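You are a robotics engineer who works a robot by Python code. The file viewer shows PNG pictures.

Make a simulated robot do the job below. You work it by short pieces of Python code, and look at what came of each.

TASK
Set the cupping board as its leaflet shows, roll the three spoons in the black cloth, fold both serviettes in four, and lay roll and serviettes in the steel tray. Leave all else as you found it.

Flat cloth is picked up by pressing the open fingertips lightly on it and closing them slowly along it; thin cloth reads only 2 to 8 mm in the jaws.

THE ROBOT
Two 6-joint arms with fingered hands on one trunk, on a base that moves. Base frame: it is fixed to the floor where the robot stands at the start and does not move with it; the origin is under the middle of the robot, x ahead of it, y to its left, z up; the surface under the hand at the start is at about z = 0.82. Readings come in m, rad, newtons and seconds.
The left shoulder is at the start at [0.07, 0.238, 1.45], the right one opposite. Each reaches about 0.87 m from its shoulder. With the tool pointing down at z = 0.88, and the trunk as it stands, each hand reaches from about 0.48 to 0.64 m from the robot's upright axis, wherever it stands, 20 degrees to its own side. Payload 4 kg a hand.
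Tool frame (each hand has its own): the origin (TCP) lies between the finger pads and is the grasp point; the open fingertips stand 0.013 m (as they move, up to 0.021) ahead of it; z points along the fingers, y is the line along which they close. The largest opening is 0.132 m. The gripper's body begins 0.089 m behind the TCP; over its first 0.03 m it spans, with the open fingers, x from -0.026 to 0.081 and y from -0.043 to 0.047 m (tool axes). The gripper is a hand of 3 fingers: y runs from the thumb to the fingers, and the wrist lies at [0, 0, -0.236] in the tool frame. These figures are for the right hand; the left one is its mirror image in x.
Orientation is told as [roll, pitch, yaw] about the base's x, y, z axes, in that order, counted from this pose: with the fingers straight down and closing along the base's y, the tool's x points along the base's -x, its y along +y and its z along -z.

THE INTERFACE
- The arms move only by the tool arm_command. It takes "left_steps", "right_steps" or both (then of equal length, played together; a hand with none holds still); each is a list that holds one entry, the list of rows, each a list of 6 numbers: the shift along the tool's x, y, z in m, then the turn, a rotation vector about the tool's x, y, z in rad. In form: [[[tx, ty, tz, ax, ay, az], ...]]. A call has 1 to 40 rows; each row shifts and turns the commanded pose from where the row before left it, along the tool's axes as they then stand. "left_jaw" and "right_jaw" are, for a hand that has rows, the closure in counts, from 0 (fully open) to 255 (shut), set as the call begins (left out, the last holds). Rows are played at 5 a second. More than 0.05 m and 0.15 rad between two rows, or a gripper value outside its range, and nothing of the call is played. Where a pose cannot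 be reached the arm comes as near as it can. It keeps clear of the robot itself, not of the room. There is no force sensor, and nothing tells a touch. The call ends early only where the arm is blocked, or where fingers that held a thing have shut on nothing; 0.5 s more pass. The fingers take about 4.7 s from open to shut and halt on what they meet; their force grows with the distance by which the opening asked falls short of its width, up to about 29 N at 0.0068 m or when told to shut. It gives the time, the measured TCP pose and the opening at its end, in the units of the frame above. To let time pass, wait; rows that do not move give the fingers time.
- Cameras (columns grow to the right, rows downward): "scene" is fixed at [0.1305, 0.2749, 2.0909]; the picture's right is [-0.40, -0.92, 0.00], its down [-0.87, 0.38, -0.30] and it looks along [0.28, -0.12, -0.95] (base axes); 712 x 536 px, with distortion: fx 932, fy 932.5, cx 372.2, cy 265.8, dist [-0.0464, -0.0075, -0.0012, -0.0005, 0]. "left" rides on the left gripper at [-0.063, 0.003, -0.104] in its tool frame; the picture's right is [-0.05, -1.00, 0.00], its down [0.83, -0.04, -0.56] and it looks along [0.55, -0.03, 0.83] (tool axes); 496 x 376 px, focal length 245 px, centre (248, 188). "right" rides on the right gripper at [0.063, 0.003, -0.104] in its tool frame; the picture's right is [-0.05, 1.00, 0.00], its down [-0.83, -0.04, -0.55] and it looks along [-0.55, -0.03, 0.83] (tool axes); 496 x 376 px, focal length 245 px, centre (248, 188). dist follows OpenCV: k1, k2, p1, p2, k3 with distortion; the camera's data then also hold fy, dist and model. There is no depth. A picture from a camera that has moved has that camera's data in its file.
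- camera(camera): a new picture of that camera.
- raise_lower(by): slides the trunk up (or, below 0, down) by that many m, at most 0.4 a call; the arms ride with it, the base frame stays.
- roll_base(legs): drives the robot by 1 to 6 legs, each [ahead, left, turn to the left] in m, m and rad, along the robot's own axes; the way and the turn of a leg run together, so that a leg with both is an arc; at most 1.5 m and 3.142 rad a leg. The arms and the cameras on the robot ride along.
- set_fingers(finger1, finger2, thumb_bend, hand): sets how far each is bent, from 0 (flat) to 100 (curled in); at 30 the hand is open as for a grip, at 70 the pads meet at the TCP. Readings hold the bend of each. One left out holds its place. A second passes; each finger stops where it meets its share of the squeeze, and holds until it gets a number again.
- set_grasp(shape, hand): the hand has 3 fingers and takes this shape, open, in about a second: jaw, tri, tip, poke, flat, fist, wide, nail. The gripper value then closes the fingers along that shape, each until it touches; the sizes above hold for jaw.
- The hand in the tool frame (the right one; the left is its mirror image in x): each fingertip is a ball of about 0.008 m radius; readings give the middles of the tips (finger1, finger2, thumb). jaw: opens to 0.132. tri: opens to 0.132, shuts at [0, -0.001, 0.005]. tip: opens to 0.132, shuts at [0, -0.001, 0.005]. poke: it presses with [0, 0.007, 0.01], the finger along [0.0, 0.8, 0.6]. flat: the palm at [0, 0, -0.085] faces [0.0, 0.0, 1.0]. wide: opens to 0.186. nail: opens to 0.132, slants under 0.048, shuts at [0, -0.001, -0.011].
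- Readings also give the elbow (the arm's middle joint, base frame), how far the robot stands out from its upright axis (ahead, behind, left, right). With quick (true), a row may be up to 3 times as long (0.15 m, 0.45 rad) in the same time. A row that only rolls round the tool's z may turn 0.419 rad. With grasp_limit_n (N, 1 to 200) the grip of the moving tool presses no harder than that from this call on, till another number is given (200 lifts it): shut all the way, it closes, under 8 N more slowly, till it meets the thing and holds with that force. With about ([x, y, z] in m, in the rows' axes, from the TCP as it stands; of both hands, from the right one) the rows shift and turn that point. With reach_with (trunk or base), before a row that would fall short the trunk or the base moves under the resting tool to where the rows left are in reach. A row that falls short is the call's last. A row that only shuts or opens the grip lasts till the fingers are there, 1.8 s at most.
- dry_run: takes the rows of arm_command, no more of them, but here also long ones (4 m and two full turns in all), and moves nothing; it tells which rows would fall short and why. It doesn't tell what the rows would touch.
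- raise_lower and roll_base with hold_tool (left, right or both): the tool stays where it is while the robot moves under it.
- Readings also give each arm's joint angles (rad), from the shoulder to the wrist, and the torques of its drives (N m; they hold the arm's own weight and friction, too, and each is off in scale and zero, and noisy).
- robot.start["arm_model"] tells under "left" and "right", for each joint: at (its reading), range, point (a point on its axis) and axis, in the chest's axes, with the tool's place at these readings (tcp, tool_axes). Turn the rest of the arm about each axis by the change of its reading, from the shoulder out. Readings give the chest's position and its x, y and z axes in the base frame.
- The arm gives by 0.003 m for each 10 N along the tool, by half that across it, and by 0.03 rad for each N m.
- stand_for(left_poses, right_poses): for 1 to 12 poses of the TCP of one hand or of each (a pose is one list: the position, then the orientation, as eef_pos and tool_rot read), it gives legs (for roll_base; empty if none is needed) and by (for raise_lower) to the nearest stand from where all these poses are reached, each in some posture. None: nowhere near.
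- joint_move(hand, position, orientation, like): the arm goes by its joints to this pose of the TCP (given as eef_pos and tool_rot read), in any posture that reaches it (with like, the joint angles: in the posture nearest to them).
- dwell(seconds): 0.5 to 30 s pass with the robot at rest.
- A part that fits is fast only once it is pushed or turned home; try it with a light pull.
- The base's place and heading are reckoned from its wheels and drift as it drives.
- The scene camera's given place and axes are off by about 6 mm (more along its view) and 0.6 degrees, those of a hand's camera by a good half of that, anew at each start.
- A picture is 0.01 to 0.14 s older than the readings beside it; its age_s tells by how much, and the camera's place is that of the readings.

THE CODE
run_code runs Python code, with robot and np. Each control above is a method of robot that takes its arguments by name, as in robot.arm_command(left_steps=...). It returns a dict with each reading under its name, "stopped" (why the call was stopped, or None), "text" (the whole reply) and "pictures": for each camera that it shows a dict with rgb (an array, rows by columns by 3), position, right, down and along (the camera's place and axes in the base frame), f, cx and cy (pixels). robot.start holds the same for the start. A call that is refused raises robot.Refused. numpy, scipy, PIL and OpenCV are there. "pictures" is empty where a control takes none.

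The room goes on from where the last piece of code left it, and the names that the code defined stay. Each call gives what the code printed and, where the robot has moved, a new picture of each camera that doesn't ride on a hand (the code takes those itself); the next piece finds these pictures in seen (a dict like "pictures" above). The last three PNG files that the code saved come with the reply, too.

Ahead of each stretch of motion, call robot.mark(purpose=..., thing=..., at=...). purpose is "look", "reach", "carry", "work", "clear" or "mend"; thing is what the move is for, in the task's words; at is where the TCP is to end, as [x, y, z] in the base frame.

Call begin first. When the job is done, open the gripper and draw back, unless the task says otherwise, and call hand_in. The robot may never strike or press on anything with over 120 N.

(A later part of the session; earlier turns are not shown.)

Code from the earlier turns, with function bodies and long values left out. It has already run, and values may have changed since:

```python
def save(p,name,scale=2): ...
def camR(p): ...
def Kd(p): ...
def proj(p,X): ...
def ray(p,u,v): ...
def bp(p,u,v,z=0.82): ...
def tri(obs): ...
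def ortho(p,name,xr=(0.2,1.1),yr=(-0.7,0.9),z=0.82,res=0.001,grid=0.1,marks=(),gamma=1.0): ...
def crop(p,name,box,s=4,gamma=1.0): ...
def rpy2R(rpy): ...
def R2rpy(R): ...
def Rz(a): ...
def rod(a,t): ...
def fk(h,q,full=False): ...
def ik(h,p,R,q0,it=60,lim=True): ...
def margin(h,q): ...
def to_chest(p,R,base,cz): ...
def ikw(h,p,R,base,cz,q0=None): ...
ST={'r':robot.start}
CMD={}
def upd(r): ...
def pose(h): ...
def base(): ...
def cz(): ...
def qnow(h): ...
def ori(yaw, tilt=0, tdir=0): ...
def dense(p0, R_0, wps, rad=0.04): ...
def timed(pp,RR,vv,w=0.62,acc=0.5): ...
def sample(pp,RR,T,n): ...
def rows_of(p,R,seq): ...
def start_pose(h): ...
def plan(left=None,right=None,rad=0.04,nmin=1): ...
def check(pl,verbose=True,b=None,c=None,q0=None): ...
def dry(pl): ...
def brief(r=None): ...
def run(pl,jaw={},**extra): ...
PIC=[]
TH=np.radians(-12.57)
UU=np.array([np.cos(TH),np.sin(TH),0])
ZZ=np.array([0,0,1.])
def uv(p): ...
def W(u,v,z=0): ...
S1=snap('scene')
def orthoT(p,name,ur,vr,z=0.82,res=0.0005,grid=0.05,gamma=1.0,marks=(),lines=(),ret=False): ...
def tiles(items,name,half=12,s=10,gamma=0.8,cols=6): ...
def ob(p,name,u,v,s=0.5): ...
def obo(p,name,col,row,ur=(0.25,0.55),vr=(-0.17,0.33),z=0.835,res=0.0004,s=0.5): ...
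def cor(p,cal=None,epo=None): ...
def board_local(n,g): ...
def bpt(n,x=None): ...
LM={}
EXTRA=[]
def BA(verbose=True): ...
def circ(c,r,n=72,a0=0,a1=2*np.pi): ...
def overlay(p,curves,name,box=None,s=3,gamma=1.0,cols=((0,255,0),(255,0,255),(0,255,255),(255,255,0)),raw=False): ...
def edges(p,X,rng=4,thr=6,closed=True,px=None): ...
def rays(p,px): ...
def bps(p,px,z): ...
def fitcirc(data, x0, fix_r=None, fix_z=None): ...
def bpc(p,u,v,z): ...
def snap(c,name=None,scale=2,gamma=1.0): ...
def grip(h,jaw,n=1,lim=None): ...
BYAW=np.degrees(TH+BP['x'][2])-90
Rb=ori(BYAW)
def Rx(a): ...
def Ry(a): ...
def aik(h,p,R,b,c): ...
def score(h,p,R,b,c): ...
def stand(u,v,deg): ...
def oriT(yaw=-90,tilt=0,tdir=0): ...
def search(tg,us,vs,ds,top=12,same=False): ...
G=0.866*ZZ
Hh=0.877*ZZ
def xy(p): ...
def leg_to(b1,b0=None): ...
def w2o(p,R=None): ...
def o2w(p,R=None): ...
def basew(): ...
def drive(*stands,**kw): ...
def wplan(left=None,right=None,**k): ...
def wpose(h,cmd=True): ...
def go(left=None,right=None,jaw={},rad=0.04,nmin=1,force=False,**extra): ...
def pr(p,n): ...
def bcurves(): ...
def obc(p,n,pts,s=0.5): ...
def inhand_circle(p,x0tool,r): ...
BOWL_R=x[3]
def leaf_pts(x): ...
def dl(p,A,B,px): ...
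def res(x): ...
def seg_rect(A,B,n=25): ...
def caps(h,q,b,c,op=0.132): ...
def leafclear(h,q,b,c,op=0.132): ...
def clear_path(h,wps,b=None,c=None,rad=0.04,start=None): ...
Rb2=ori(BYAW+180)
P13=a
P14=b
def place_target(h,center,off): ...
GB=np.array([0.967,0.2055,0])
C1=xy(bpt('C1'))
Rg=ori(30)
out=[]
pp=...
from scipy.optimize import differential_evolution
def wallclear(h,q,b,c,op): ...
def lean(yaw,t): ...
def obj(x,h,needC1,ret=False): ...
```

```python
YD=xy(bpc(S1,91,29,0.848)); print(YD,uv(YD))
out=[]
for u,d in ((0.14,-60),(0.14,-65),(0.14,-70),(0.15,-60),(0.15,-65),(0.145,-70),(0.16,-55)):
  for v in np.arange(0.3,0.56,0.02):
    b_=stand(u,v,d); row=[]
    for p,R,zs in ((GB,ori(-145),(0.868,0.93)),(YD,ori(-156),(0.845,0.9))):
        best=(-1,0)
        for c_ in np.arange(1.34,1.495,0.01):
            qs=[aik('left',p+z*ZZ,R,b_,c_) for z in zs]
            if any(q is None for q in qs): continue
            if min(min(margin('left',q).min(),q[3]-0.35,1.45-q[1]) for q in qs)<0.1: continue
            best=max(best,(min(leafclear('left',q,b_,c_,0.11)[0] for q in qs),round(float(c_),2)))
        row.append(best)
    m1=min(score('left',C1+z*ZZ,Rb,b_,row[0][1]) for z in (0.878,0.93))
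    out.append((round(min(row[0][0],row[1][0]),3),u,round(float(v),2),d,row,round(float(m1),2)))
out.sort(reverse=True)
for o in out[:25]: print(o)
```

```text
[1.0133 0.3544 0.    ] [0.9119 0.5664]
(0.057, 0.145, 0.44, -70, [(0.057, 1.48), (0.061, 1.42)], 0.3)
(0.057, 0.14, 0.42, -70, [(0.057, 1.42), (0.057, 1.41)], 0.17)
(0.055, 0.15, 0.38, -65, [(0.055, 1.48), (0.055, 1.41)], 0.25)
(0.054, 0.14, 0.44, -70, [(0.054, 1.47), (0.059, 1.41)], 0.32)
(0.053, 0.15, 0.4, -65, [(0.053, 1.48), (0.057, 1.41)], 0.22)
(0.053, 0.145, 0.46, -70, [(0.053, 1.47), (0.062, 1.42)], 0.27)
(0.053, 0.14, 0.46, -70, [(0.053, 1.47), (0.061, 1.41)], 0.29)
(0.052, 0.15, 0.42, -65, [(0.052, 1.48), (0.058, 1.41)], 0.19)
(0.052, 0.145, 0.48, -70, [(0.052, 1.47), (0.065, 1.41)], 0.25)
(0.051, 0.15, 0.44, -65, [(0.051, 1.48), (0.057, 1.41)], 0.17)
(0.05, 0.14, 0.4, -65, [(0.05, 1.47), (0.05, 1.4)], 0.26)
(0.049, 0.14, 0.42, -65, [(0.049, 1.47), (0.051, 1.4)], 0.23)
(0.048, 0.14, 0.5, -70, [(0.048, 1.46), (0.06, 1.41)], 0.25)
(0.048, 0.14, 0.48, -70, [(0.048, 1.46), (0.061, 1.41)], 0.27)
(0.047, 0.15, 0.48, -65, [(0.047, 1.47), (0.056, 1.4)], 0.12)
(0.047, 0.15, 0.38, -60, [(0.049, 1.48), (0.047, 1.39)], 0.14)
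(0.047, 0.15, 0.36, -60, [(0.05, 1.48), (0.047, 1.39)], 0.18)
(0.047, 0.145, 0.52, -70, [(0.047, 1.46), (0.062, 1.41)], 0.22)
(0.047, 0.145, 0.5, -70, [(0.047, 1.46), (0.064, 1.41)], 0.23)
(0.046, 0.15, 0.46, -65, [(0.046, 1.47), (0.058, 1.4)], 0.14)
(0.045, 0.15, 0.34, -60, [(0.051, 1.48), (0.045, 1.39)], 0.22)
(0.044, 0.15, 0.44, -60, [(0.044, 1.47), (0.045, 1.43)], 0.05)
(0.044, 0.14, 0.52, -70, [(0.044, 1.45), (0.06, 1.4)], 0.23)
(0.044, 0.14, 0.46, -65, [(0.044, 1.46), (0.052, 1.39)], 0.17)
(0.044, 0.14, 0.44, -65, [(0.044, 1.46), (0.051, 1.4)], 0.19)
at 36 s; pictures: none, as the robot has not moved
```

```python
SG=stand(0.148,0.41,-66); CG=1.475
def rel(pw,Rw,b_from,c_from,b_to,c_to):
    # pose given at stand b_from -> same arm pose at stand b_to
    Q=Rz(b_to[2]-b_from[2]); return Q@(np.array(pw)-[b_from[0],b_from[1],c_from])+[b_to[0],b_to[1],c_to],Q@Rw
Rg=ori(-175)
hi=(np.array([0.925,0.21,1.17]),ori(-175,14,-5))
print(aik('left',*hi,SG,CG),leafclear('left',aik('left',*hi,SG,CG),SG,CG))
ph,Rh=rel(*hi,SG,CG,basew(),cz()); print(ph,uv(ph))
clear_path('left',[(ph,Rh)])
clear_path('left',[(GB+1.05*ZZ,Rg),(GB+0.868*ZZ,Rg)],SG,CG,start=hi)
pr_=wpose('right')[0]
wr=[(xy(pr_)+0.935*ZZ,Rb2,0.1),(xy(pr_)+[-0.01,-0.06,0.97],ori(50,8,-30))]
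clear_path('right',wr)
# sweep check
b0=basew(); qh=aik('left',*hi,SG,CG)
print([ (leafclear('left',qh,b0+(np.array(SG)-b0)*t,CG)[0],round(wallclear('left',qh,b0+(np.array(SG)-b0)*t,CG,0.132),2)) for t in np.linspace(0,1,9)])
lg=leg_to(SG,b0); 
def arc(b0,lg,t):
    a=lg[2]*t; V=np.array([[np.sin(a),np.cos(a)-1],[1-np.cos(a),np.sin(a)]])/(a or 1e-9); d=Rz(b0[2])[:2,:2]@V@(np.array(lg[:2])*t); return np.r_[b0[:2]+d,b0[2]+a]
print(lg,[uv(arc(b0,lg,t)).round(3) for t in np.linspace(0,1,6)])
```

```text
Traceback (most recent call last):
  File "code31", line 8, in <module>
    print(aik('left',*hi,SG,CG),leafclear('left',aik('left',*hi,SG,CG),SG,CG))
                                ~~~~~~~~~^^^^^^^^^^^^^^^^^^^^^^^^^^^^^^^^^^^^
  File "code22", line 13, in leafclear
    d={k:seg_rect(A,B)-r for k,(A,B,r) in caps(h,q,b,c,op).items()}; k=min(d,key=d.get); return round(float(d[k]),3),k
                                          ~~~~^^^^^^^^^^^^
  File "code22", line 7, in caps
    p,R,pts,axs=fk(h,q,True); Q=Rz(b[2]); T=lambda X:Q@(X+[0.0036,0,0])+np.array([b[0],b[1],c])
                ~~^^^^^^^^^^
  File "code4", line 21, in fk
    Ri=rod(m['ax'][i],q[i]-m['at'][i]); ti=m['pt'][i]-Ri@m['pt'][i]
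                      ~^^^
TypeError: 'NoneType' object is not subscriptable
at 36 s; pictures: none, as the robot has not moved
```

```python
def rmap(h,b_,c_,z,R,us=np.arange(0.96,0.39,-0.04),vs=np.arange(0.7,-0.1,-0.04),op=0.11):
    rows=[]
    for u in us:
        s=''
        for v in vs:
            q=aik(h,W(u,v,z),R,b_,c_)
            if q is None or min(margin(h,q).min(),q[3]-0.35,1.42-q[1])<0.05: s+='.'
            else:
                cl=leafclear(h,q,b_,c_,op)[0]; s+='#' if cl>0.04 else 'x'
        rows.append(s)
    return rows
for s_,c_ in (((0.18,0.24,-45),1.485),((0.16,0.32,-55),1.48)):
    print(s_,'v from .70 to -.06; bowl at u .90 v .41 (col 7)')
    M=[rmap('left',stand(*s_),c_,z,ori(-175)) for z in (0.93,1.0,1.08,1.17)]
    for i,u in enumerate(np.arange(0.96,0.39,-0.04)): print('%.2f'%u,'  '.join(m[i] for m in M))
for s_,c_ in (((0.18,0.5,45),1.485),((0.16,0.46,55),1.48)):
    print('right',s_)
    M=[rmap('right',stand(*s_),c_,z,ori(0)) for z in (0.93,1.0,1.08,1.17)]
    for i,u in enumerate(np.arange(0.96,0.39,-0.04)): print('%.2f'%u,'  '.join(m[i] for m in M))
```

```text
(0.18, 0.24, -45) v from .70 to -.06; bowl at u .90 v .41 (col 7)
0.96 ....................  .....########.......  ...############.....  ..#..###########....
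0.92 .....########.......  ..##############....  .#....###########...  ........####...###..
0.88 ..##############....  .##########xx####...  ........##########..  .........##......##.
0.84 .#######xxxxxxx##...  #......xxxxxxx#####.  .........###########  ..........##......##
0.80 ###xxxxxxxxxxxx###..  ........xxxxxxx#####  ..........xxxx..####  ...........#.......#
0.76 xx...xxxxxxxxxxx###.  .........xxxxxxx####  ..........xxx....###  ...........#........
0.72 ......xxxxxxxxxx####  .........xxxxxxx####  ...........xx.....##  ...........#........
0.68 .......xxxxxxxxx####  .........xxxxxx#####  ...........x#......#  ....................
0.64 .......xxxxxxxx#####  .........xxx########  ...........#.......#  ....................
0.60 .......xxxxx########  .........#########..  ...........#........  ....................
0.56 .......x#########...  .........#######....  ....................  ....................
0.52 ........#######.....  .........#####......  ....................  ....................
0.48 ........#####.......  ..........###.......  ....................  ....................
0.44 ........####........  ....................  ....................  ....................
0.40 .........##.........  ....................  ....................  ....................
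(0.16, 0.32, -55) v from .70 to -.06; bowl at u .90 v .41 (col 7)
0.96 ....................  ....########........  ..#..#########......  ........#######.....
0.92 ....########........  ..#############.....  ........########....  .........########...
0.88 .##############.....  #......####xx###....  .........########...  ..........##....##..
0.84 ########xxxxxx##....  ........xxxxxx####..  ..........#########.  ...........#.....##.
0.80 #....xxxxxxxxxx##...  .........xxxxxx####.  ..........xxxxx#####  ...........##.....##
0.76 .......xxxxxxxxx##..  .........xxxxxxx###.  ...........xxx..####  ............#......#
0.72 .......xxxxxxxxx###.  ..........xxxxxx####  ...........xxx...###  ............#.......
0.68 .......xxxxxxxxx####  ..........xxxxx#####  ...........x#.....##  ....................
0.64 .......xxxxxxxx#####  ..........xx########  ...........##......#  ....................
0.60 .......xxxxx########  .........###########  ...........#.......#  ....................
0.56 .......x############  .........###########  ...........#.......#  ....................
0.52 .......#############  ........#########...  ....................  ....................
0.48 .......########.....  ..........###.......  ....................  ....................
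0.44 ........####........  ....................  ....................  ....................
0.40 ........##..........  ....................  ....................  ....................
right (0.18, 0.5, 45)
0.96 ....................  .....#######........  ..#############.....  .############..#....
0.92 ....#########.......  ..#############.....  ############........  ###...####..........
0.88 ..#############.....  ##########xxx####...  ##########..........  #.....##............
0.84 ########xxxxxx###...  #####xxxxxx......#..  #########...........  ......#.............
0.80 ##xxxxxxxxxxxxx###..  #xxxxxxxxx........#.  ##.#####............  ......#.............
0.76 xxxxxxxxxxxx....###.  xxxxxxxxx..........#  ....xxx.............  .....#..............
0.72 xxxxxxxxxxx.......##  xxxxxxxx............  .....xx.............  .....#..............
0.68 xxxxxxxxxxx........#  xxxxxxxx............  .....xx.............  .....#..............
0.64 xxxxxxxxxxx.........  xxxxxxxx............  .....xx.............  .....#..............
0.60 xxxxxxxxxx..........  xxxxxxx#............  ......#.............  ....................
0.56 xxxxxxx###..........  ..######............  ....................  ....................
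0.52 ..########..........  ...######...........  ....................  ....................
0.48 ....######..........  .....##.............  ....................  ....................
0.44 .....####...........  ....................  ....................  ....................
0.40 .......#............  ....................  ....................  ....................
right (0.16, 0.46, 55)
0.96 ....................  .....#######........  ...#########........  .########...........
0.92 ....#########.......  ..#############.....  .########...........  #######.............
0.88 ..#############.....  ##########......#...  ########............  #...##..............
0.84 ########xxxxxx###...  #####xxxx........#..  #######.............  ....##..............
0.80 ###xxxxxxxx.....##..  #xxxxxxx............  ######..............  ....#...............
0.76 xxxxxxxxxx........#.  xxxxxxx.............  #.#xxx..............  ....#...............
0.72 xxxxxxxxx..........#  xxxxxxx.............  ...xxx..............  ....#...............
0.68 xxxxxxxxx...........  xxxxxxx.............  ...xx...............  ....#...............
0.64 xxxxxxxxx...........  xxxxxxx.............  ....xx..............  ....#...............
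0.60 xxxxxxxxx...........  xxxxxxx.............  ....##..............  ....................
0.56 xxxxxxx##...........  ########............  ....................  ....................
0.52 #########...........  ########............  ....................  ....................
0.48 ..#######...........  ...####.............  ....................  ....................
0.44 ....#####...........  .....#..............  ....................  ....................
0.40 ......##............  ....................  ....................  ....................
at 36 s; pictures: none, as the robot has not moved
```

```python
SG=stand(0.18,0.49,45); CG=1.483; Rg=ori(25)
E=(W(0.875,0.16,0.965),ori(50))
PG=(GB+[-0.005,-0.03,0.945],Rg)
qE=aik('right',*E,SG,CG); print(qE,leafclear('right',qE,SG,CG))
clear_path('right',[(W(0.895,0.28,0.965),ori(35)),PG],SG,CG,start=E)
clear_path('right',[(GB+0.905*ZZ,Rg),(GB+0.868*ZZ,Rg)],SG,CG,start=PG)
qg=aik('right',GB+0.868*ZZ,Rg,SG,CG); print(qg,wallclear('right',qg,SG,CG,0.132))
ph,Rh=rel(*E,SG,CG,basew(),cz()); print(ph,uv(ph),R2rpy(Rh))
pr_=wpose('right')[0]
wr=[(xy(pr_)+0.945*ZZ,Rb2,0.12),(ph,Rh)]
clear_path('right',wr)
def arc(b0,lg,t):
    a=lg[2]*t; V=np.array([[np.sin(a),np.cos(a)-1],[1-np.cos(a),np.sin(a)]])/a if abs(a)>1e-9 else np.eye(2); d=Rz(b0[2])[:2,:2]@V@(np.array(lg[:2])*t); return np.r_[b0[:2]+d,b0[2]+a]
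def sweep(b1,qs=None,c_=None,b0=None):
    b0=basew() if b0 is None else b0; c_=c_ or cz(); lg=leg_to(b1,b0)
    for t in np.linspace(0,1,7):
        b_=arc(b0,lg,t); d=abs(b_[2]-TH); s='base %s col %.3f'%(uv(b_).round(3),0.246-(uv(b_)[0]-0.055*np.cos(d)+0.1*np.sin(d)))
        for h in ('left','right'):
            q=(qs or {}).get(h,qnow(h)); C_=caps(h,q,b_,c_); p=(C_['f1'][0]+C_['f2'][0])/2
            s+=' | %s tcp %s z %.2f leaf %s wall %.2f'%(h[0],uv(p).round(2),p[2],leafclear(h,q,b_,c_),wallclear(h,q,b_,c_,0.132))
        print(s)
sweep(SG,{'right':qE},CG)
```

```text
[-0.3297  1.1705  0.      0.9444  1.4447 -1.0699 -2.5387] (0.059, 'f1')
right rows 8 min margin 0.52 leaflet clearance (0.058, 'f1', array([ 0.893, -0.023,  0.965]))
right rows 4 min margin 0.48 leaflet clearance (0.035, 'fore2', array([0.967, 0.206, 0.868]))
[ 0.4843  0.5665  0.      0.5194  0.5473 -1.1395 -1.9782] 0.029974266781241835
[ 0.6176 -0.4537  0.9313] [ 0.7016 -0.3084] [0.     0.     0.5193]
unreachable [ 0.5294 -0.183   0.9392]
base [0.164 0.242] col 0.090 | l tcp [0.31 0.77] z 1.07 leaf (0.274, 'f1') wall 0.58 | r tcp [ 0.7  -0.31] z 0.97 leaf (0.435, 'f1') wall 0.22
base [0.172 0.282] col 0.075 | l tcp [0.29 0.82] z 1.07 leaf (0.32, 'f1') wall 0.60 | r tcp [ 0.74 -0.24] z 0.97 leaf (0.365, 'f1') wall 0.18
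base [0.179 0.324] col 0.062 | l tcp [0.26 0.87] z 1.07 leaf (0.371, 'f1') wall 0.63 | r tcp [ 0.78 -0.16] z 0.97 leaf (0.294, 'f1') wall 0.14
base [0.183 0.365] col 0.051 | l tcp [0.24 0.92] z 1.07 leaf (0.424, 'f1') wall 0.66 | r tcp [ 0.81 -0.08] z 0.97 leaf (0.225, 'f1') wall 0.11
base [0.184 0.407] col 0.043 | l tcp [0.21 0.96] z 1.07 leaf (0.473, 'cam') wall 0.69 | r tcp [ 0.84 -0.  ] z 0.97 leaf (0.159, 'f1') wall 0.08
base [0.183 0.448] col 0.037 | l tcp [0.17 1.  ] z 1.07 leaf (0.517, 'cam') wall 0.72 | r tcp [0.86 0.08] z 0.97 leaf (0.099, 'f1') wall 0.05
base [0.18 0.49] col 0.034 | l tcp [0.14 1.04] z 1.07 leaf (0.562, 'cam') wall 0.76 | r tcp [0.88 0.16] z 0.97 leaf (0.059, 'f1') wall 0.03
at 36 s; pictures: none, as the robot has not moved
```

```python
out=[]
E=(W(0.865,0.13,0.965),ori(50))
for d in np.arange(40,66,2.5):
  u=0.246-0.032+0.055*np.cos(np.radians(d))-0.1*np.sin(np.radians(d))
  for v in np.arange(0.38,0.56,0.02):
    for c_ in (1.47,1.48,1.49):
      b_=stand(u,v,d); q=aik('right',GB+0.868*ZZ,Rg,b_,c_); qe=aik('right',*E,b_,c_)
      if q is None or qe is None or q[3]<0.42 or qe[1]>1.3: continue
      out.append((leafclear('right',q,b_,c_)[0],round(u,3),round(v,2),d,c_,round(q[3],2),round(qe[1],2)))
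out.sort(reverse=True); print(np.array(out[:10]))
```

```text
[[ 0.055  0.147  0.48  65.     1.48   0.47   1.15 ]
 [ 0.054  0.147  0.5   65.     1.47   0.56   1.12 ]
 [ 0.053  0.151  0.5   62.5    1.48   0.49   1.14 ]
 [ 0.052  0.147  0.48  65.     1.47   0.58   1.19 ]
 [ 0.052  0.147  0.46  65.     1.48   0.48   1.21 ]
 [ 0.051  0.159  0.5   57.5    1.49   0.44   1.18 ]
 [ 0.051  0.151  0.48  62.5    1.48   0.51   1.2  ]
 [ 0.05   0.164  0.52  55.     1.49   0.46   1.16 ]
 [ 0.05   0.151  0.5   62.5    1.47   0.6    1.18 ]
 [ 0.05   0.147  0.44  65.     1.48   0.48   1.26 ]]
at 36 s; pictures: none, as the robot has not moved
```

```python
SG=stand(0.162,0.50,55); CG=1.482
E=(W(0.86,0.115,0.965),ori(50))
print(aik('right',GB+0.868*ZZ,Rg,SG,CG),leafclear('right',aik('right',GB+0.868*ZZ,Rg,SG,CG),SG,CG))
b0=basew(); lg=leg_to(SG,b0)
for t in np.linspace(0,1,6):
    b_=arc(b0,lg,t); q=aik('right',*E,b_,CG); d=abs(b_[2]-TH); print(uv(b_).round(3),'col %.3f'%(0.246-(uv(b_)[0]-0.055*np.cos(d)+0.1*np.sin(d))),q.round(2),leafclear('right',q,b_,CG))
pr_=wpose('right')[0]
wr=[(xy(pr_)+0.945*ZZ,Rb2,0.12),(np.array([0.66,-0.07,0.935]),ori(62)),(E[0]-[0,0,CG-cz()],E[1])]
clear_path('right',wr)
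robot.mark(purpose='clear',thing='yellow bowl',at=list(xy(pr_)+0.945*ZZ))
grip('right',40,1)
robot.mark(purpose='reach',thing='green bowl',at=list(GB+0.868*ZZ))
go(right=wr,jaw={'right':15})
def lift(by,**k):
    r=upd(robot.raise_lower(by=float(by),**k)); CMD.clear(); print('trunk',cz(),r['stopped'],r['trunk travel left (down, up)']); return r
lift(CG-cz())
a=snap('right','r.png',2,0.8)
```

```text
[ 0.2712  0.7596  0.      0.5411  0.8417 -1.0909 -1.9928] (0.043, 'fore2')
[0.164 0.242] col 0.090 [ 0.63  0.31  0.    0.83  0.25 -1.49 -2.44] (0.072, 'f1')
[0.174 0.293] col 0.068 [ 0.38  0.57  0.    1.07  0.52 -1.52 -2.38] (0.072, 'f1')
[0.179 0.345] col 0.051 [ 0.09  0.85  0.    1.17  0.86 -1.39 -2.33] (0.072, 'f1')
[0.179 0.397] col 0.039 [-0.28  1.13  0.    1.14  1.28 -1.13 -2.34] (0.072, 'f1')
[0.173 0.449] col 0.033 [-0.69  1.31  0.    0.99  1.81 -0.87 -2.57] (0.072, 'f1')
[0.162 0.5  ] col 0.034 [-0.72  1.22  0.    0.64  2.06 -0.92 -2.93] (0.072, 'f1')
right rows 15 min margin 0.21 leaflet clearance (0.058, 'f1', array([ 0.786, -0.073,  0.933]))
 grip right t 37.5 open 0.1091 bend [36.0, 36.0, 38.0] tips [[0.0121, 0.063, 0.0057], [-0.0116, 0.0633, 0.005], [0.0006, -0.0651, 0.0038]] None
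  right at [ 0.8676 -0.0719  0.9326] err mm [-0.4 -1.3  0.3] deg 0.24 open 0.1241 bend [32.0, 32.0, 33.0] cz 1.4493
trunk 1.4816 None [-0.928, 0.012]
pic right 17
at 42 s; pictures: scene, r.png
```

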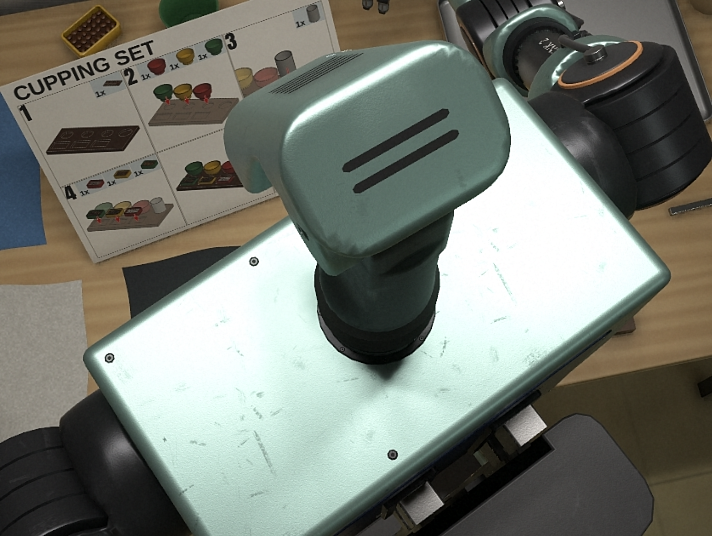

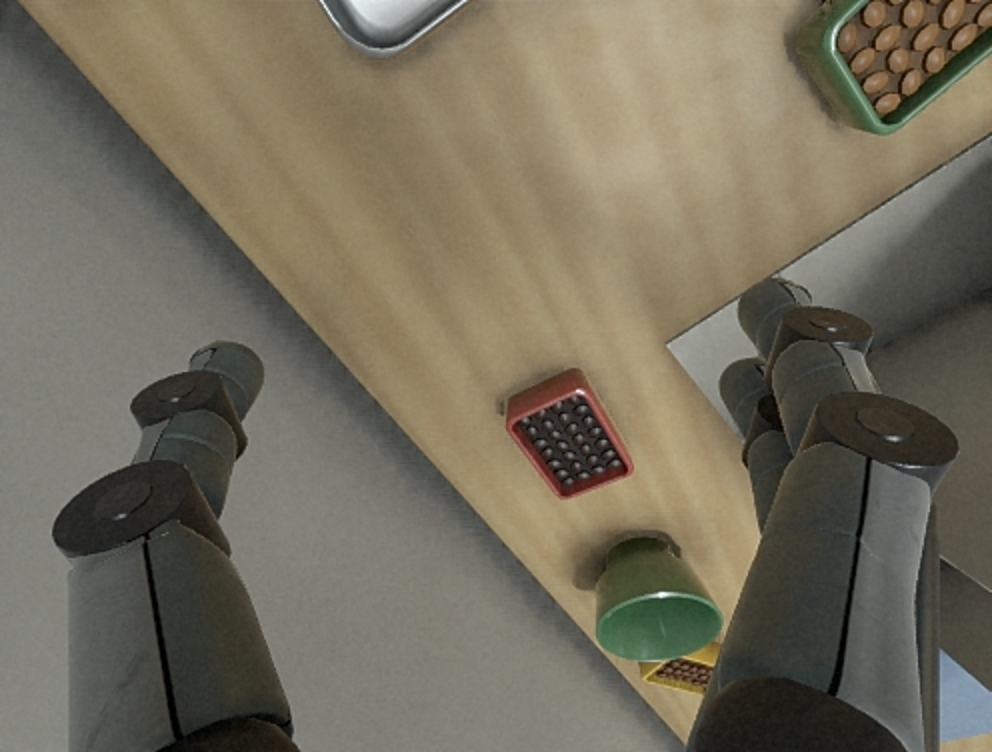

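```python
P17=a
for v in (0.47,0.48,0.49):
    b_=stand(0.163,v,55); q=aik('right',GB+0.868*ZZ,Rg,b_,cz()); print(v,q,leafclear('right',q,b_,cz()),aik('right',*E,b_,cz()))
SG=stand(0.163,0.48,55)
drive(SG,hold_tool='right'); brief()
a=snap('right','r.png',2,0.8)
```

```text
0.47 [ 0.314   0.7221  0.      0.5551  0.7748 -1.1102 -1.9427] (0.04, 'fore2') [-0.8811  1.3007  0.      0.8192  2.1506 -0.8213 -2.8148]
0.48 [ 0.2941  0.7357  0.      0.5592  0.7986 -1.1058 -1.9548] (0.041, 'fore2') [-0.8407  1.2767  0.      0.7709  2.1291 -0.8504 -2.8489]
0.49 [ 0.2756  0.7489  0.      0.5605  0.8223 -1.1006 -1.9683] (0.042, 'fore2') [-0.7943  1.2525  0.      0.7169  2.104  -0.8816 -2.8856]
legs [[0.154 0.185 0.528]] stopped None now [0.1567 0.4835] deg 55.8 ep 2 t 47.6
t 47.6 stopped None base [0.2605, 0.4407, 0.757] cz 1.4816 out [0.44, 0.27, 0.56, 0.87]
  left [0.2319, 0.9906, 1.0642] [0.113, 0.405, -1.225] open 0.132 bend [30.0, 30.0, 30.0] q [-0.435, 0.887, 0.0, 2.272, 0.368, -1.546, 0.086]
  right [0.8697, -0.0601, 0.9649] [0.004, -0.004, 0.887] open 0.1241 bend [32.0, 32.0, 33.0] q [-0.833, 1.272, 0.0, 0.759, 2.133, -0.86, -2.859]
pic right 18
at 48 s; pictures: scene, r.png
```

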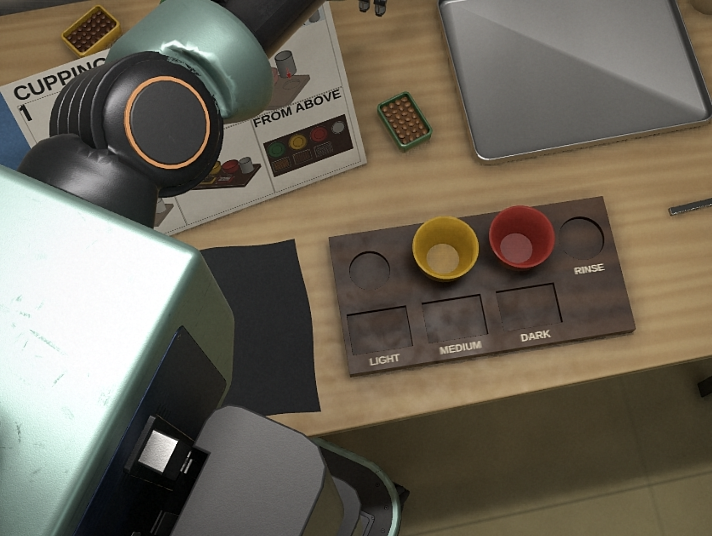

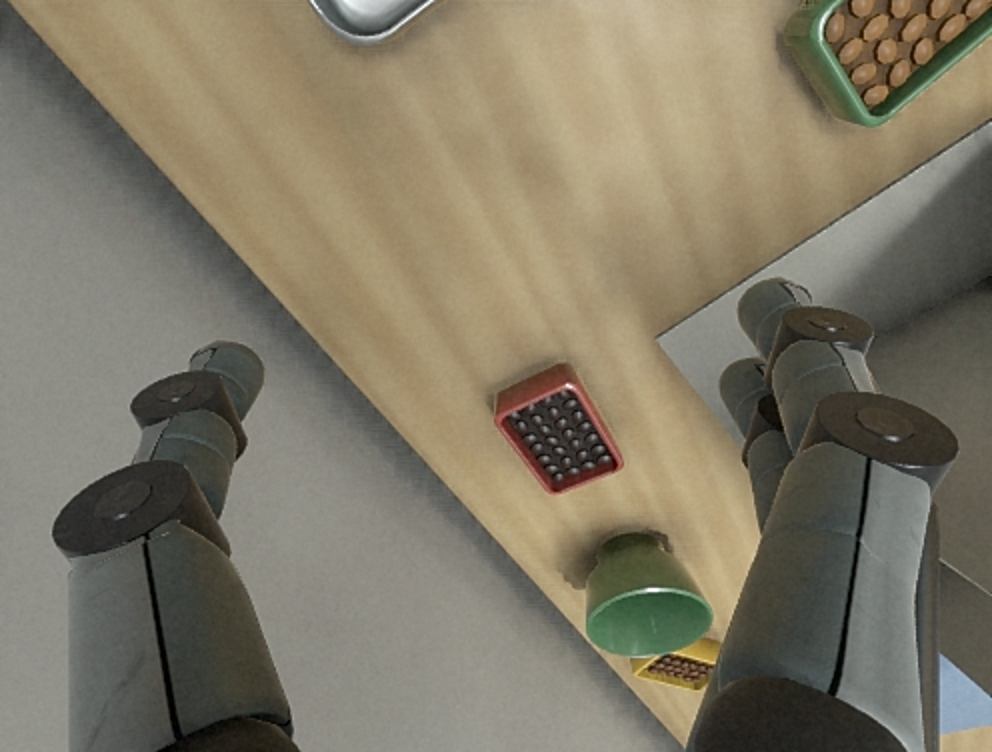

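```python
P18=a; al=snap('left','l.png',2,0.8)
def obrim(p,n,c0,r,s=0.5,rng=3):
    e=edges(p,circ(c0,r),rng); x=fitcirc([(p,e)],np.r_[c0,r],fix_z=c0[2]); ob(p,n,*proj(cor(p),x[:3])[0],s); return x
it=[(P13,284,221.7),(P14,302.5,255),(P17,333,173),(P18,328.5,168.5)]
tiles(it,'t.png')
def rim4(p,pts,z=0.8797): 
    x=fitcirc([(p,np.array(pts,float))],[0.97,0.2,z,0.0447],fix_z=z); return x[:3]
for p,pts in ((P13,np.array([(633,1046),(817,1045),(725,1000),(725,1088)])/3),(P17,np.array([(596,634),(722,619),(655,591),(660,660)])/2),(P18,np.array([(586,629),(713,614),(645,587),(650,656)])/2)):
    obrim(p,'gB',rim4(p,pts),0.0447,0.7,1.6)
```

```text
pic left 19
fit [0.9648 0.2053 0.8797 0.0454] inl 0.8
fit [0.9666 0.2044 0.8797 0.0451] inl 0.79
fit [0.9676 0.2034 0.8797 0.046 ] inl 0.8
fit [0.9665 0.2043 0.8797 0.0448] inl 0.69
fit [0.9681 0.2124 0.8797 0.0447] inl 0.8
fit [0.9683 0.2114 0.8797 0.0445] inl 0.69
at 48 s; pictures: l.png, t.png
```

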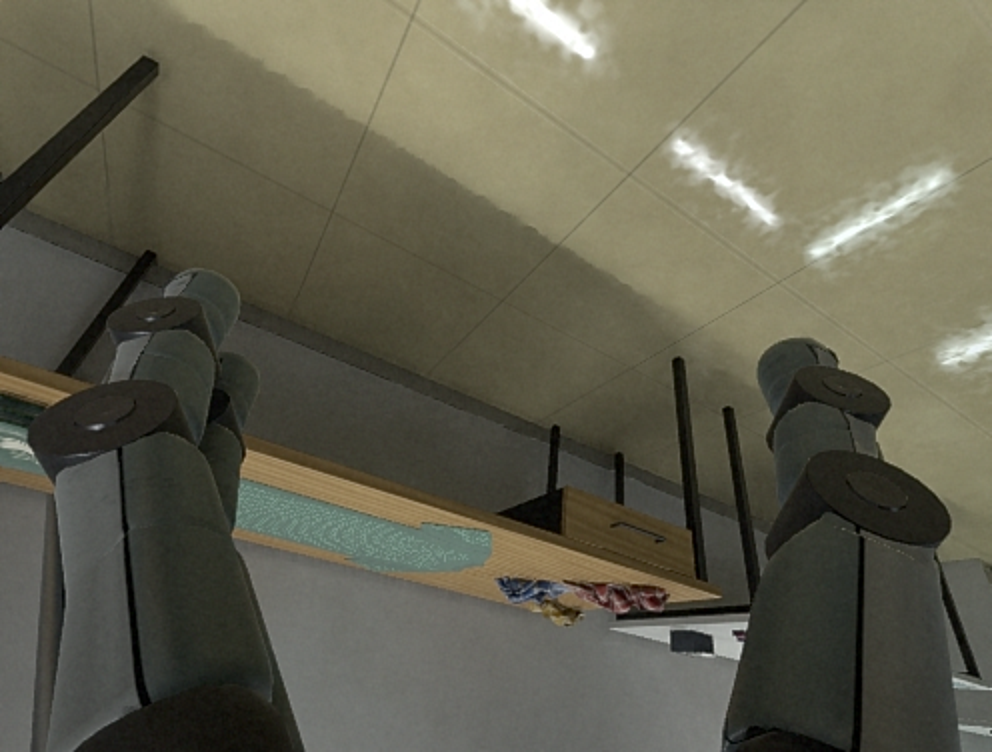

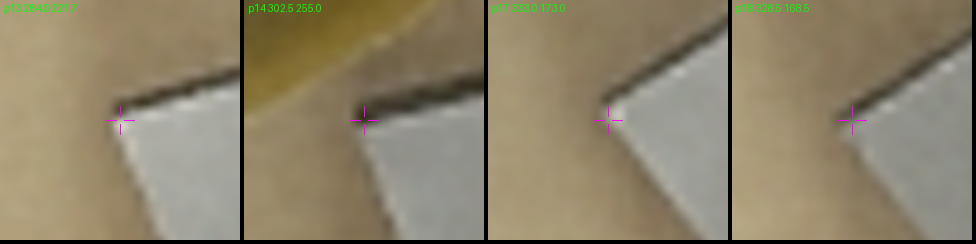

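```python
for p,u,v in [(P13,283.4,221.5),(P14,301.8,255.8),(P17,332.5,172.6),(P18,327.7,168.6)]: ob(p,'pP',u,v)
LM['gB']=np.array([0.967,0.205,0.88])
EXTRA.append(lambda cal,b,lm,epo:np.array([(epo[e][2]-epo[e-1][2])/0.008 for e in epo if e>0]+[(lm['gB'][2]-b[4]-0.06)/0.001]))
BA(); print(LM['pP'],LM['gB'],uv(basew()),np.degrees(basew()[2]-TH))
GB=xy(LM['gB']); PG=(GB+[-0.003,-0.02,0.94],Rg,0.1)
wp=[(W(0.89,0.25,0.965),ori(35),0.15),PG]
clear_path('right',wp); q=aik('right',GB+0.868*ZZ,Rg,basew(),cz()); print(q,leafclear('right',q,basew(),cz()))
```

```text
rms 0.43
scene [ 0.7 -1.8  1.9 -2.2 -3.5  0.1] sd [3.4 3.8 1.5 2.9 2.5 0.9]
left [-1.3 -2.7 -0.3 -3.7  4.3 -0.9] sd [0.9 1.3 1.2 2.  2.  1.5]
right [ 1.2 -4.3 -4.4  2.2  0.4  2.4] sd [0.3 1.  1.4 1.4 1.2 1. ]
board [ 0.4074  0.0718 -0.0325  0.8406  0.8196  0.1053  0.0421  0.1504 -0.1554 -0.0449 -0.      0.0831  0.0582  0.4003  0.2001] sd [0.0003 0.0003 0.001  0.0017 0.0018]
{1: array([-0.0029, -0.0028, -0.0023]), 2: array([-0.0029, -0.0064, -0.0049])}
big [(6, 'sp1', array([-1.4, -0.6]))]
[0.8433 0.0476 0.82  ] [0.9669 0.2053 0.8795] [0.1569 0.4799] 55.66343002833257
right rows 13 min margin 0.21 leaflet clearance (0.054, 'f1', array([ 0.882, -0.033,  0.965]))
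[ 0.3345  0.7411  0.      0.4824  0.8015 -1.0862 -1.9953] (0.044, 'fore2')
at 48 s; pictures: none, as the robot has not moved
```

```python
go(right=wp,rad=0.06)
a=snap('right'); x=obrim(a,'gB',LM['gB'],0.0447,0.4,3)
overlay(a,[circ(LM['gB'],0.0447)],'a.png',None,2,0.8); brief()
```

```text
right at [0.9669 0.1967 0.9398] err mm [-1.1  1.5 -0.2] deg 0.30 open 0.1241 bend [32.0, 32.0, 33.0] cz 1.4816
pic right 20
fit [0.9671 0.2064 0.8795 0.0448] inl 0.97
t 51.3 stopped None base [0.2606, 0.4407, 0.757] cz 1.4816 out [0.44, 0.27, 0.57, 0.74]
  left [0.232, 0.9916, 1.0636] [0.113, 0.405, -1.225] open 0.132 bend [30.0, 30.0, 30.0] q [-0.435, 0.888, 0.0, 2.274, 0.368, -1.546, 0.087]
  right [0.9669, 0.1967, 0.9398] [-0.002, 0.003, 0.445] open 0.1241 bend [32.0, 32.0, 33.0] q [0.007, 0.946, 0.0, 0.969, 1.03, -1.239, -1.765]
at 51 s; pictures: scene, a.png
```

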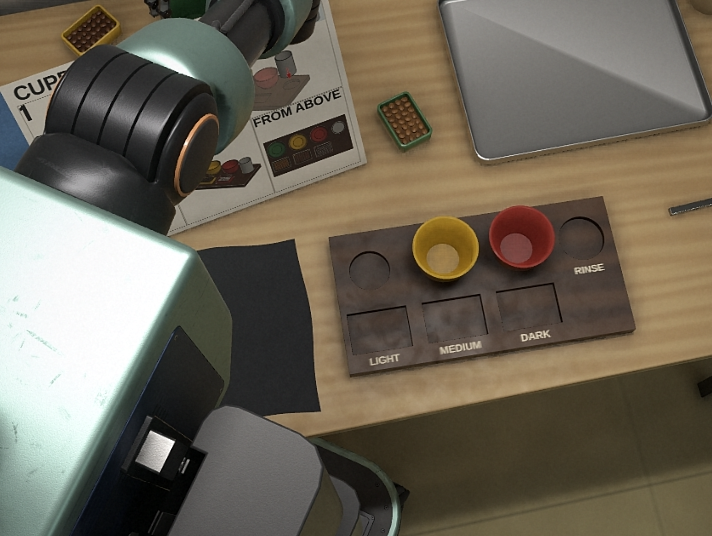

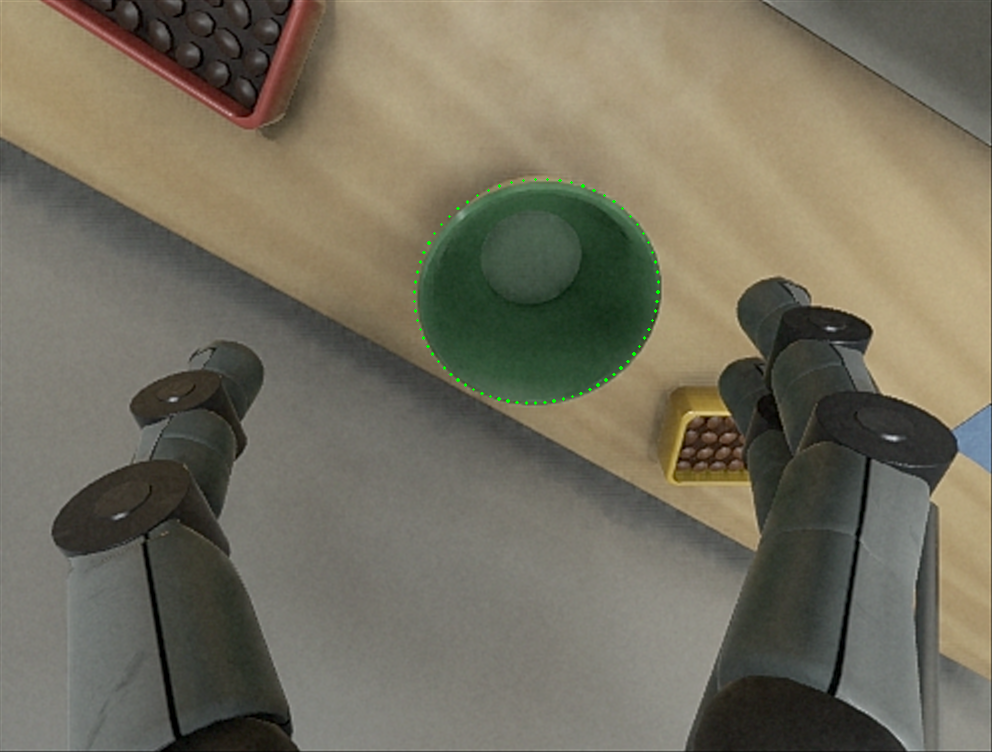

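```python
P20=a; GB=xy(x)+[0.001,0,0]
go(right=[(GB+0.905*ZZ,Rg,0.1),(GB+0.868*ZZ,Rg,0.06)],rad=0.02)
print(wpose('right',False)[0]-xy(x), ST['r']['right_joint torques'])
assert abs(wpose('right',False)[0][2]-0.868)<0.004
grip('right',255,2,lim=10)
a=snap('right','r.png',2,0.8); print(inhand_circle(a,[0,0,-0.011],BOWL_R))
```

```text
right at [0.9698 0.2175 0.8683] err mm [-2.3  1.2  0.3] deg 0.27 open 0.1241 bend [32.0, 32.0, 33.0] cz 1.4816
[-0.0013  0.0012  0.8683] [8.14, 12.59, 0.11, 3.45, -0.04, -0.02, 0.02]
 grip right t 56.3 open 0.0774 bend [47.0, 47.0, 46.0] tips [[0.012, 0.046, 0.0062], [-0.0119, 0.0451, 0.0044], [-0.0008, -0.0491, 0.0045]] None
pic right 21
fit [0.9668 0.2069 0.8792 0.0447] inl 0.83
[ 0.0005 -0.0004 -0.0111]
at 56 s; pictures: scene, r.png
```

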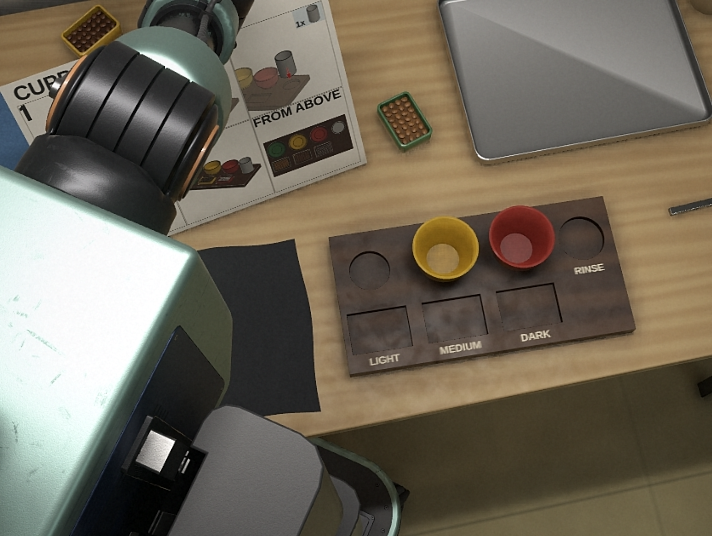

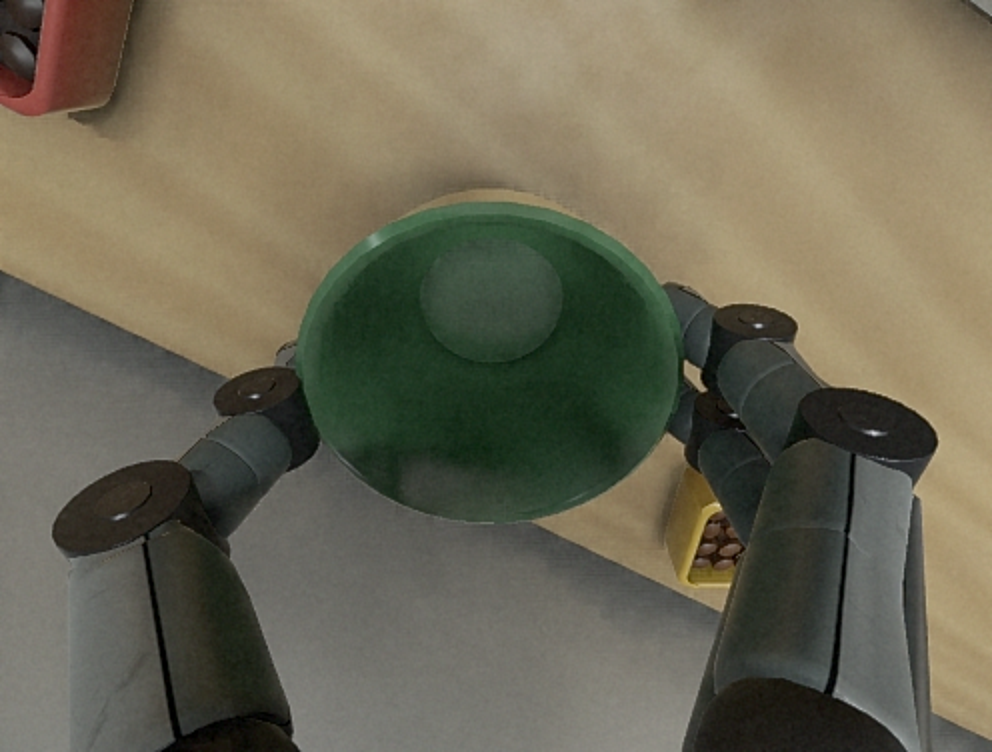

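```python
E=(W(0.865,0.135,0.955),ori(48)); C1=xy(bpt('C1'))
wp=[(GB+0.945*ZZ,Rg,0.1),(W(0.89,0.25,0.955),ori(35),0.18),(*E,0.18)]
clear_path('right',wp)
for s_ in ((0.17,0.33,20),(0.16,0.30,25),(0.15,0.30,25),(0.18,0.36,15)):
    b_=stand(*s_); print(s_,aik('right',*E,b_,cz()),aik('right',C1+0.94*ZZ,Rb2,b_,cz()),aik('right',C1+0.878*ZZ,Rb2,b_,cz()))
SC1=stand(0.16,0.31,22); b0=basew(); lg=leg_to(SC1,b0)
for t in np.linspace(0,1,6):
    b_=arc(b0,lg,t); q=aik('right',*E,b_,cz()); d=abs(b_[2]-TH); print(uv(b_).round(3),'col %.3f'%(0.246-(uv(b_)[0]-0.055*np.cos(d)+0.1*np.sin(d))),q.round(2),leafclear('right',q,b_,cz(),0.08),leafclear('left',qnow('left'),b_,cz()))
wp2=[(np.array([0.63,-0.055,0.955]),Rb2),(C1+[0.01,-0.003,0.95],Rb2,0.15),(C1+0.90*ZZ,Rb2,0.08)]
clear_path('right',wp2,SC1,cz(),start=E)
```

```text
right rows 13 min margin 0.24 leaflet clearance (0.049, 'fore2', array([0.968, 0.206, 0.88 ]))
(0.17, 0.33, 20) [ 0.707   0.3182  0.      0.6694  0.2419 -1.4048 -2.5299] [-0.6089 -0.2323  0.      2.1799 -0.1907 -1.556  -2.8934] [-0.5706 -0.1674  0.      1.9643 -0.1439 -1.3868 -2.8261]
(0.16, 0.3, 25) [ 0.6494  0.3748  0.      0.7389  0.2972 -1.4278 -2.4681] [-0.5985 -0.2522  0.      2.1724 -0.2086 -1.5567 -2.8157] [-0.5605 -0.1822  0.      1.9573 -0.1577 -1.3891 -2.7433]
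(0.15, 0.3, 25) [ 0.7169  0.3693  0.      0.6262  0.2789 -1.3832 -2.4934] [-0.5657 -0.2205  0.      2.1579 -0.1867 -1.5786 -2.7955] [-0.5318 -0.1605  0.      1.9437 -0.1412 -1.4056 -2.7329]
(0.18, 0.36, 15) [ 0.7796  0.2636  0.      0.5644  0.189  -1.3631 -2.5926] [-0.6099 -0.1986  0.      2.1835 -0.163  -1.5619 -2.9623] [-0.5725 -0.143   0.      1.9677 -0.1228 -1.3894 -2.9045]
[0.157 0.48 ] col 0.037 [-0.68  1.22  0.    0.72  1.95 -0.91 -2.76] (0.065, 'f1') (0.633, 'cam')
[0.166 0.446] col 0.041 [-0.47  1.2   0.    0.94  1.57 -0.98 -2.49] (0.065, 'f1') (0.573, 'cam')
[0.17  0.412] col 0.049 [-0.1   1.03  0.    1.03  1.14 -1.21 -2.38] (0.066, 'f1') (0.512, 'cam')
[0.171 0.378] col 0.062 [ 0.22  0.79  0.    1.02  0.78 -1.39 -2.4 ] (0.066, 'f1') (0.446, 'f1')
[0.167 0.344] col 0.079 [ 0.47  0.55  0.    0.9   0.48 -1.46 -2.46] (0.066, 'f1') (0.368, 'f1')
[0.16 0.31] col 0.100 [ 0.73  0.32  0.    0.63  0.24 -1.39 -2.51] (0.066, 'f1') (0.291, 'f1')
right rows 17 min margin 0.16 leaflet clearance (0.042, 'f1', array([ 0.788, -0.056,  0.955]))
at 56 s; pictures: none, as the robot has not moved
```

```python
robot.mark(purpose='carry',thing='green bowl',at=list(C1+Hh))
go(right=wp,rad=0.05)
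a=snap('right')
drive(stand(0.165,0.305,23),hold_tool='right')
a=snap('right','r.png',2,0.8); print(pr(a,'pP')*2, wpose('right',False)[0])
```

```text
right at [ 0.8775 -0.0458  0.9556] err mm [-1.4  1.2  0.6] deg 0.16 open 0.0763 bend [47.0, 48.0, 46.0] cz 1.4816
pic right 22
legs [[-0.106 -0.142 -0.57 ]] stopped None now [0.1664 0.304 ] deg 23.6 ep 3 t 65.0
pic right 23
[664.0338 305.2915] [ 0.8753 -0.0491  0.9559]
at 65 s; pictures: scene, r.png
```

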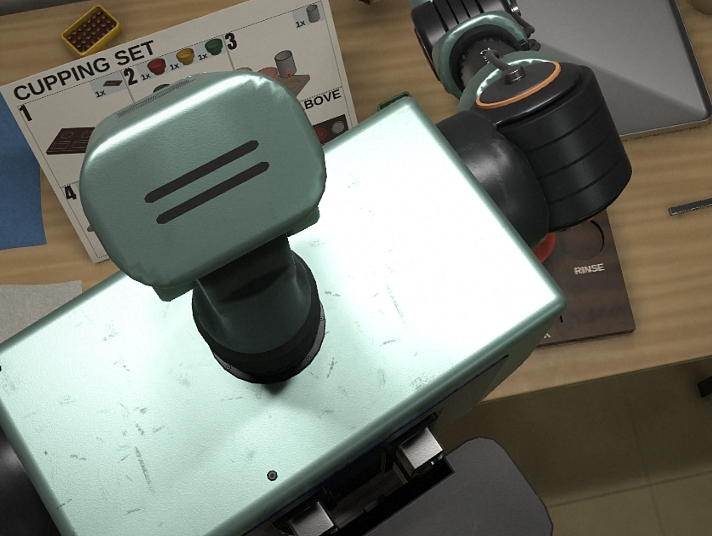

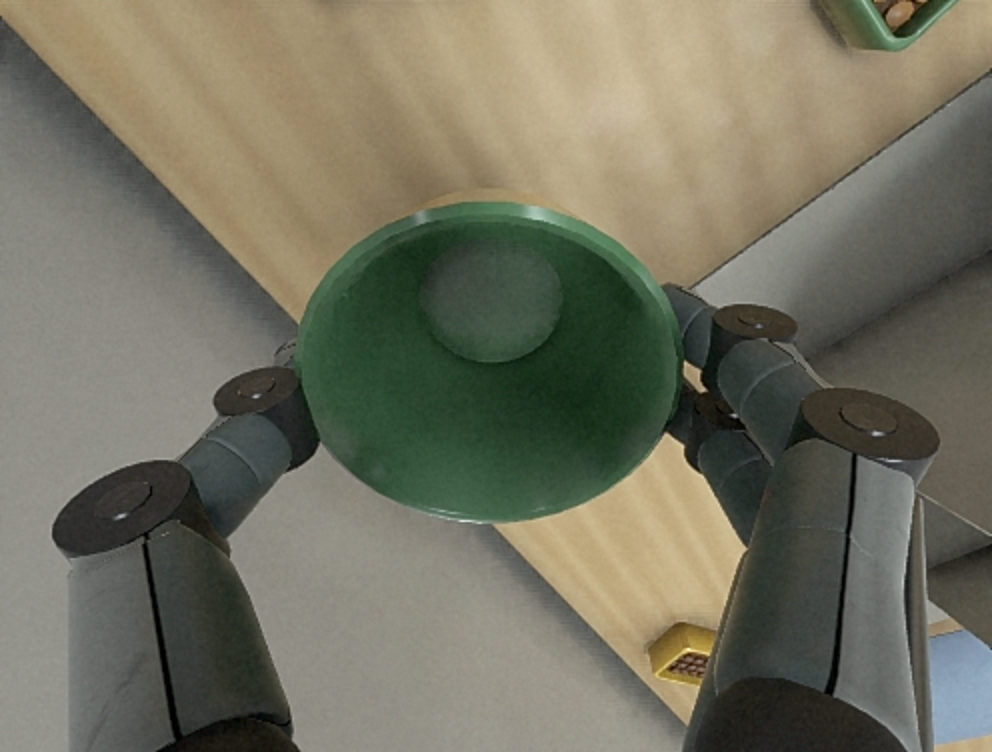

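```python
wp2=[(np.array([0.80,-0.075,0.955]),ori(60)),(np.array([0.62,-0.07,0.955]),Rb2),(C1+[0.004,0.004,0.95],Rb2,0.18),(C1+[0.002,0.004,0.91],Rb2,0.08)]
clear_path('right',wp2)
go(right=wp2,rad=0.04)
a=snap('right')
overlay(a,bcurves(),'a.png',None,3,0.6)
tiles([(a,*pr(a,n),n) for n in ('R2FL','R2NL','R1NR','R1FR','R1FL','BFL','kFR','kFL','kNR','kNL','lJ','lI') if np.isfinite(pr(a,n)).all()],'t.png',half=15,s=8,gamma=0.6)
```

```text
right rows 16 min margin 0.11 leaflet clearance (0.055, 'f1', array([ 0.831, -0.064,  0.955]))
right rows 16 err 0.0001 margins [0.56 0.11 0.32 2.22 0.34 0.14] min elbow z 1.188 jump 0.20 q [-0.59 -0.26  0.    2.07 -0.21 -1.47 -2.82]
right hand would fall short: row 13, 14 (row 13: the arm would meet the robot's body; short by 0.003 m and 0.0 rad; no clear posture reaches the last pose from here; it does with the base 0.071 m ahead and 0.071 to the left; it does with the tool turned by [0.07, 0.262, 0.0] rad about the base axes; with reach_with the robot looks for a place from which the rows are in reach)
right fingertips at the last pose, as now bent (base frame): [[0.451, 0.127, 0.905], [0.457, 0.15, 0.905], [0.545, 0.116, 0.906]]
Traceback (most recent call last):
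  File "code43", line 4, in <module>
    go(right=wp2,rad=0.04)
    ~~^^^^^^^^^^^^^^^^^^^^
  File "code16", line 29, in go
    check(pl); print(r['text']); raise RuntimeError('not in reach')
                                 ^^^^^^^^^^^^^^^^^^^^^^^^^^^^^^^^^^
RuntimeError: not in reach
at 65 s; pictures: scene
```

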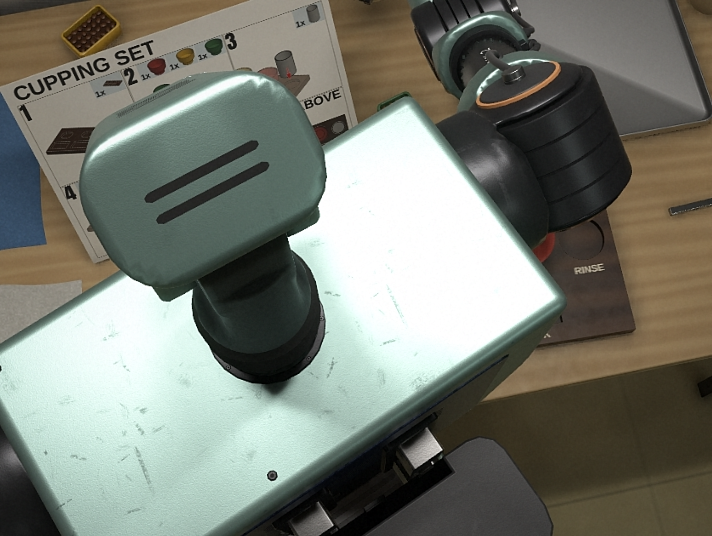

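```python
def dryw(left=None,right=None,rad=0.04):
    pl=wplan(left,right,rad=rad); kw={h+'_steps':[rows_of(*start_pose(h),pl[h])[:40]] for h in pl}
    t=robot.dry_run(**kw)['text']; print(len(next(iter(pl.values()))),t.split('\n')[0][:330]); return 'short' not in t
for dy in (0,0.004):
  for z in (0.90,0.893,0.88):
    print(dy,z,aik('right',C1+[0,dy,z],Rb2,basew(),cz()))
    dryw(right=wp2[:2]+[(np.array([0.575,0.06,0.915]),Rb2),(C1+[0,dy,z],Rb2,0.08)])
```

```text
0 0.9 [-0.588  -0.227   0.      2.0392 -0.191  -1.4392 -2.8004]
17 right hand would fall short: row 16, 17 (row 16: the arm would meet the robot's body; short by 0.006 m and 0.0 rad; no clear posture reaches the last pose from here; it does with the base 0.071 m ahead and 0.071 to the left; it does with the tool turned by [0.07, 0.262, 0.0] rad about the base axes; with reach_with the robot loo
0 0.893 [-0.5827 -0.219   0.      2.0144 -0.1854 -1.4206 -2.7921]
17 right hand would fall short: row 16, 17 (row 16: the arm would meet the robot's body; short by 0.005 m and 0.0 rad; no clear posture reaches the last pose from here; it does with the base 0.071 m ahead and 0.071 to the left; it does with the tool turned by [0.07, 0.262, 0.0] rad about the base axes; with reach_with the robot loo
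0 0.88 [-0.572  -0.2051  0.      1.9673 -0.176  -1.386  -2.7777]
18 right hand would fall short: row 18 (row 18: the arm would meet the robot's body; short by 0.011 m and 0.0 rad; no clear posture reaches the last pose from here; it does with the base 0.071 m ahead and 0.071 to the left; it does with the tool turned by [0.07, 0.262, 0.0] rad about the base axes; with reach_with the robot looks f
0.004 0.9 [-0.5866 -0.2457  0.      2.0361 -0.2067 -1.4358 -2.808 ]
17 right hand would fall short: row 16, 17 (row 16: the arm would meet the robot's body; short by 0.011 m and 0.0 rad; no clear posture reaches the last pose from here; it does with the base 0.071 m ahead and 0.071 to the left; it does with the tool turned by [0.07, 0.262, 0.0] rad about the base axes; with reach_with the robot loo
0.004 0.893 [-0.5813 -0.237   0.      2.0112 -0.2008 -1.4175 -2.7991]
17 right hand would fall short: row 16, 17 (row 16: the arm would meet the robot's body; short by 0.009 m and 0.0 rad; no clear posture reaches the last pose from here; it does with the base 0.071 m ahead and 0.071 to the left; it does with the tool turned by [0.07, 0.262, 0.0] rad about the base axes; with reach_with the robot loo
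0.004 0.88 [-0.5704 -0.2219  0.      1.9642 -0.1906 -1.3834 -2.7836]
18 right hand would fall short: row 17, 18 (row 17: the arm would meet the robot's body; short by 0.008 m and 0.0 rad; no clear posture reaches the last pose from here; it does with the base 0.071 m ahead and 0.071 to the left; it does with the tool turned by [0.07, 0.262, 0.0] rad about the base axes; with reach_with the robot loo
at 65 s; pictures: scene
```

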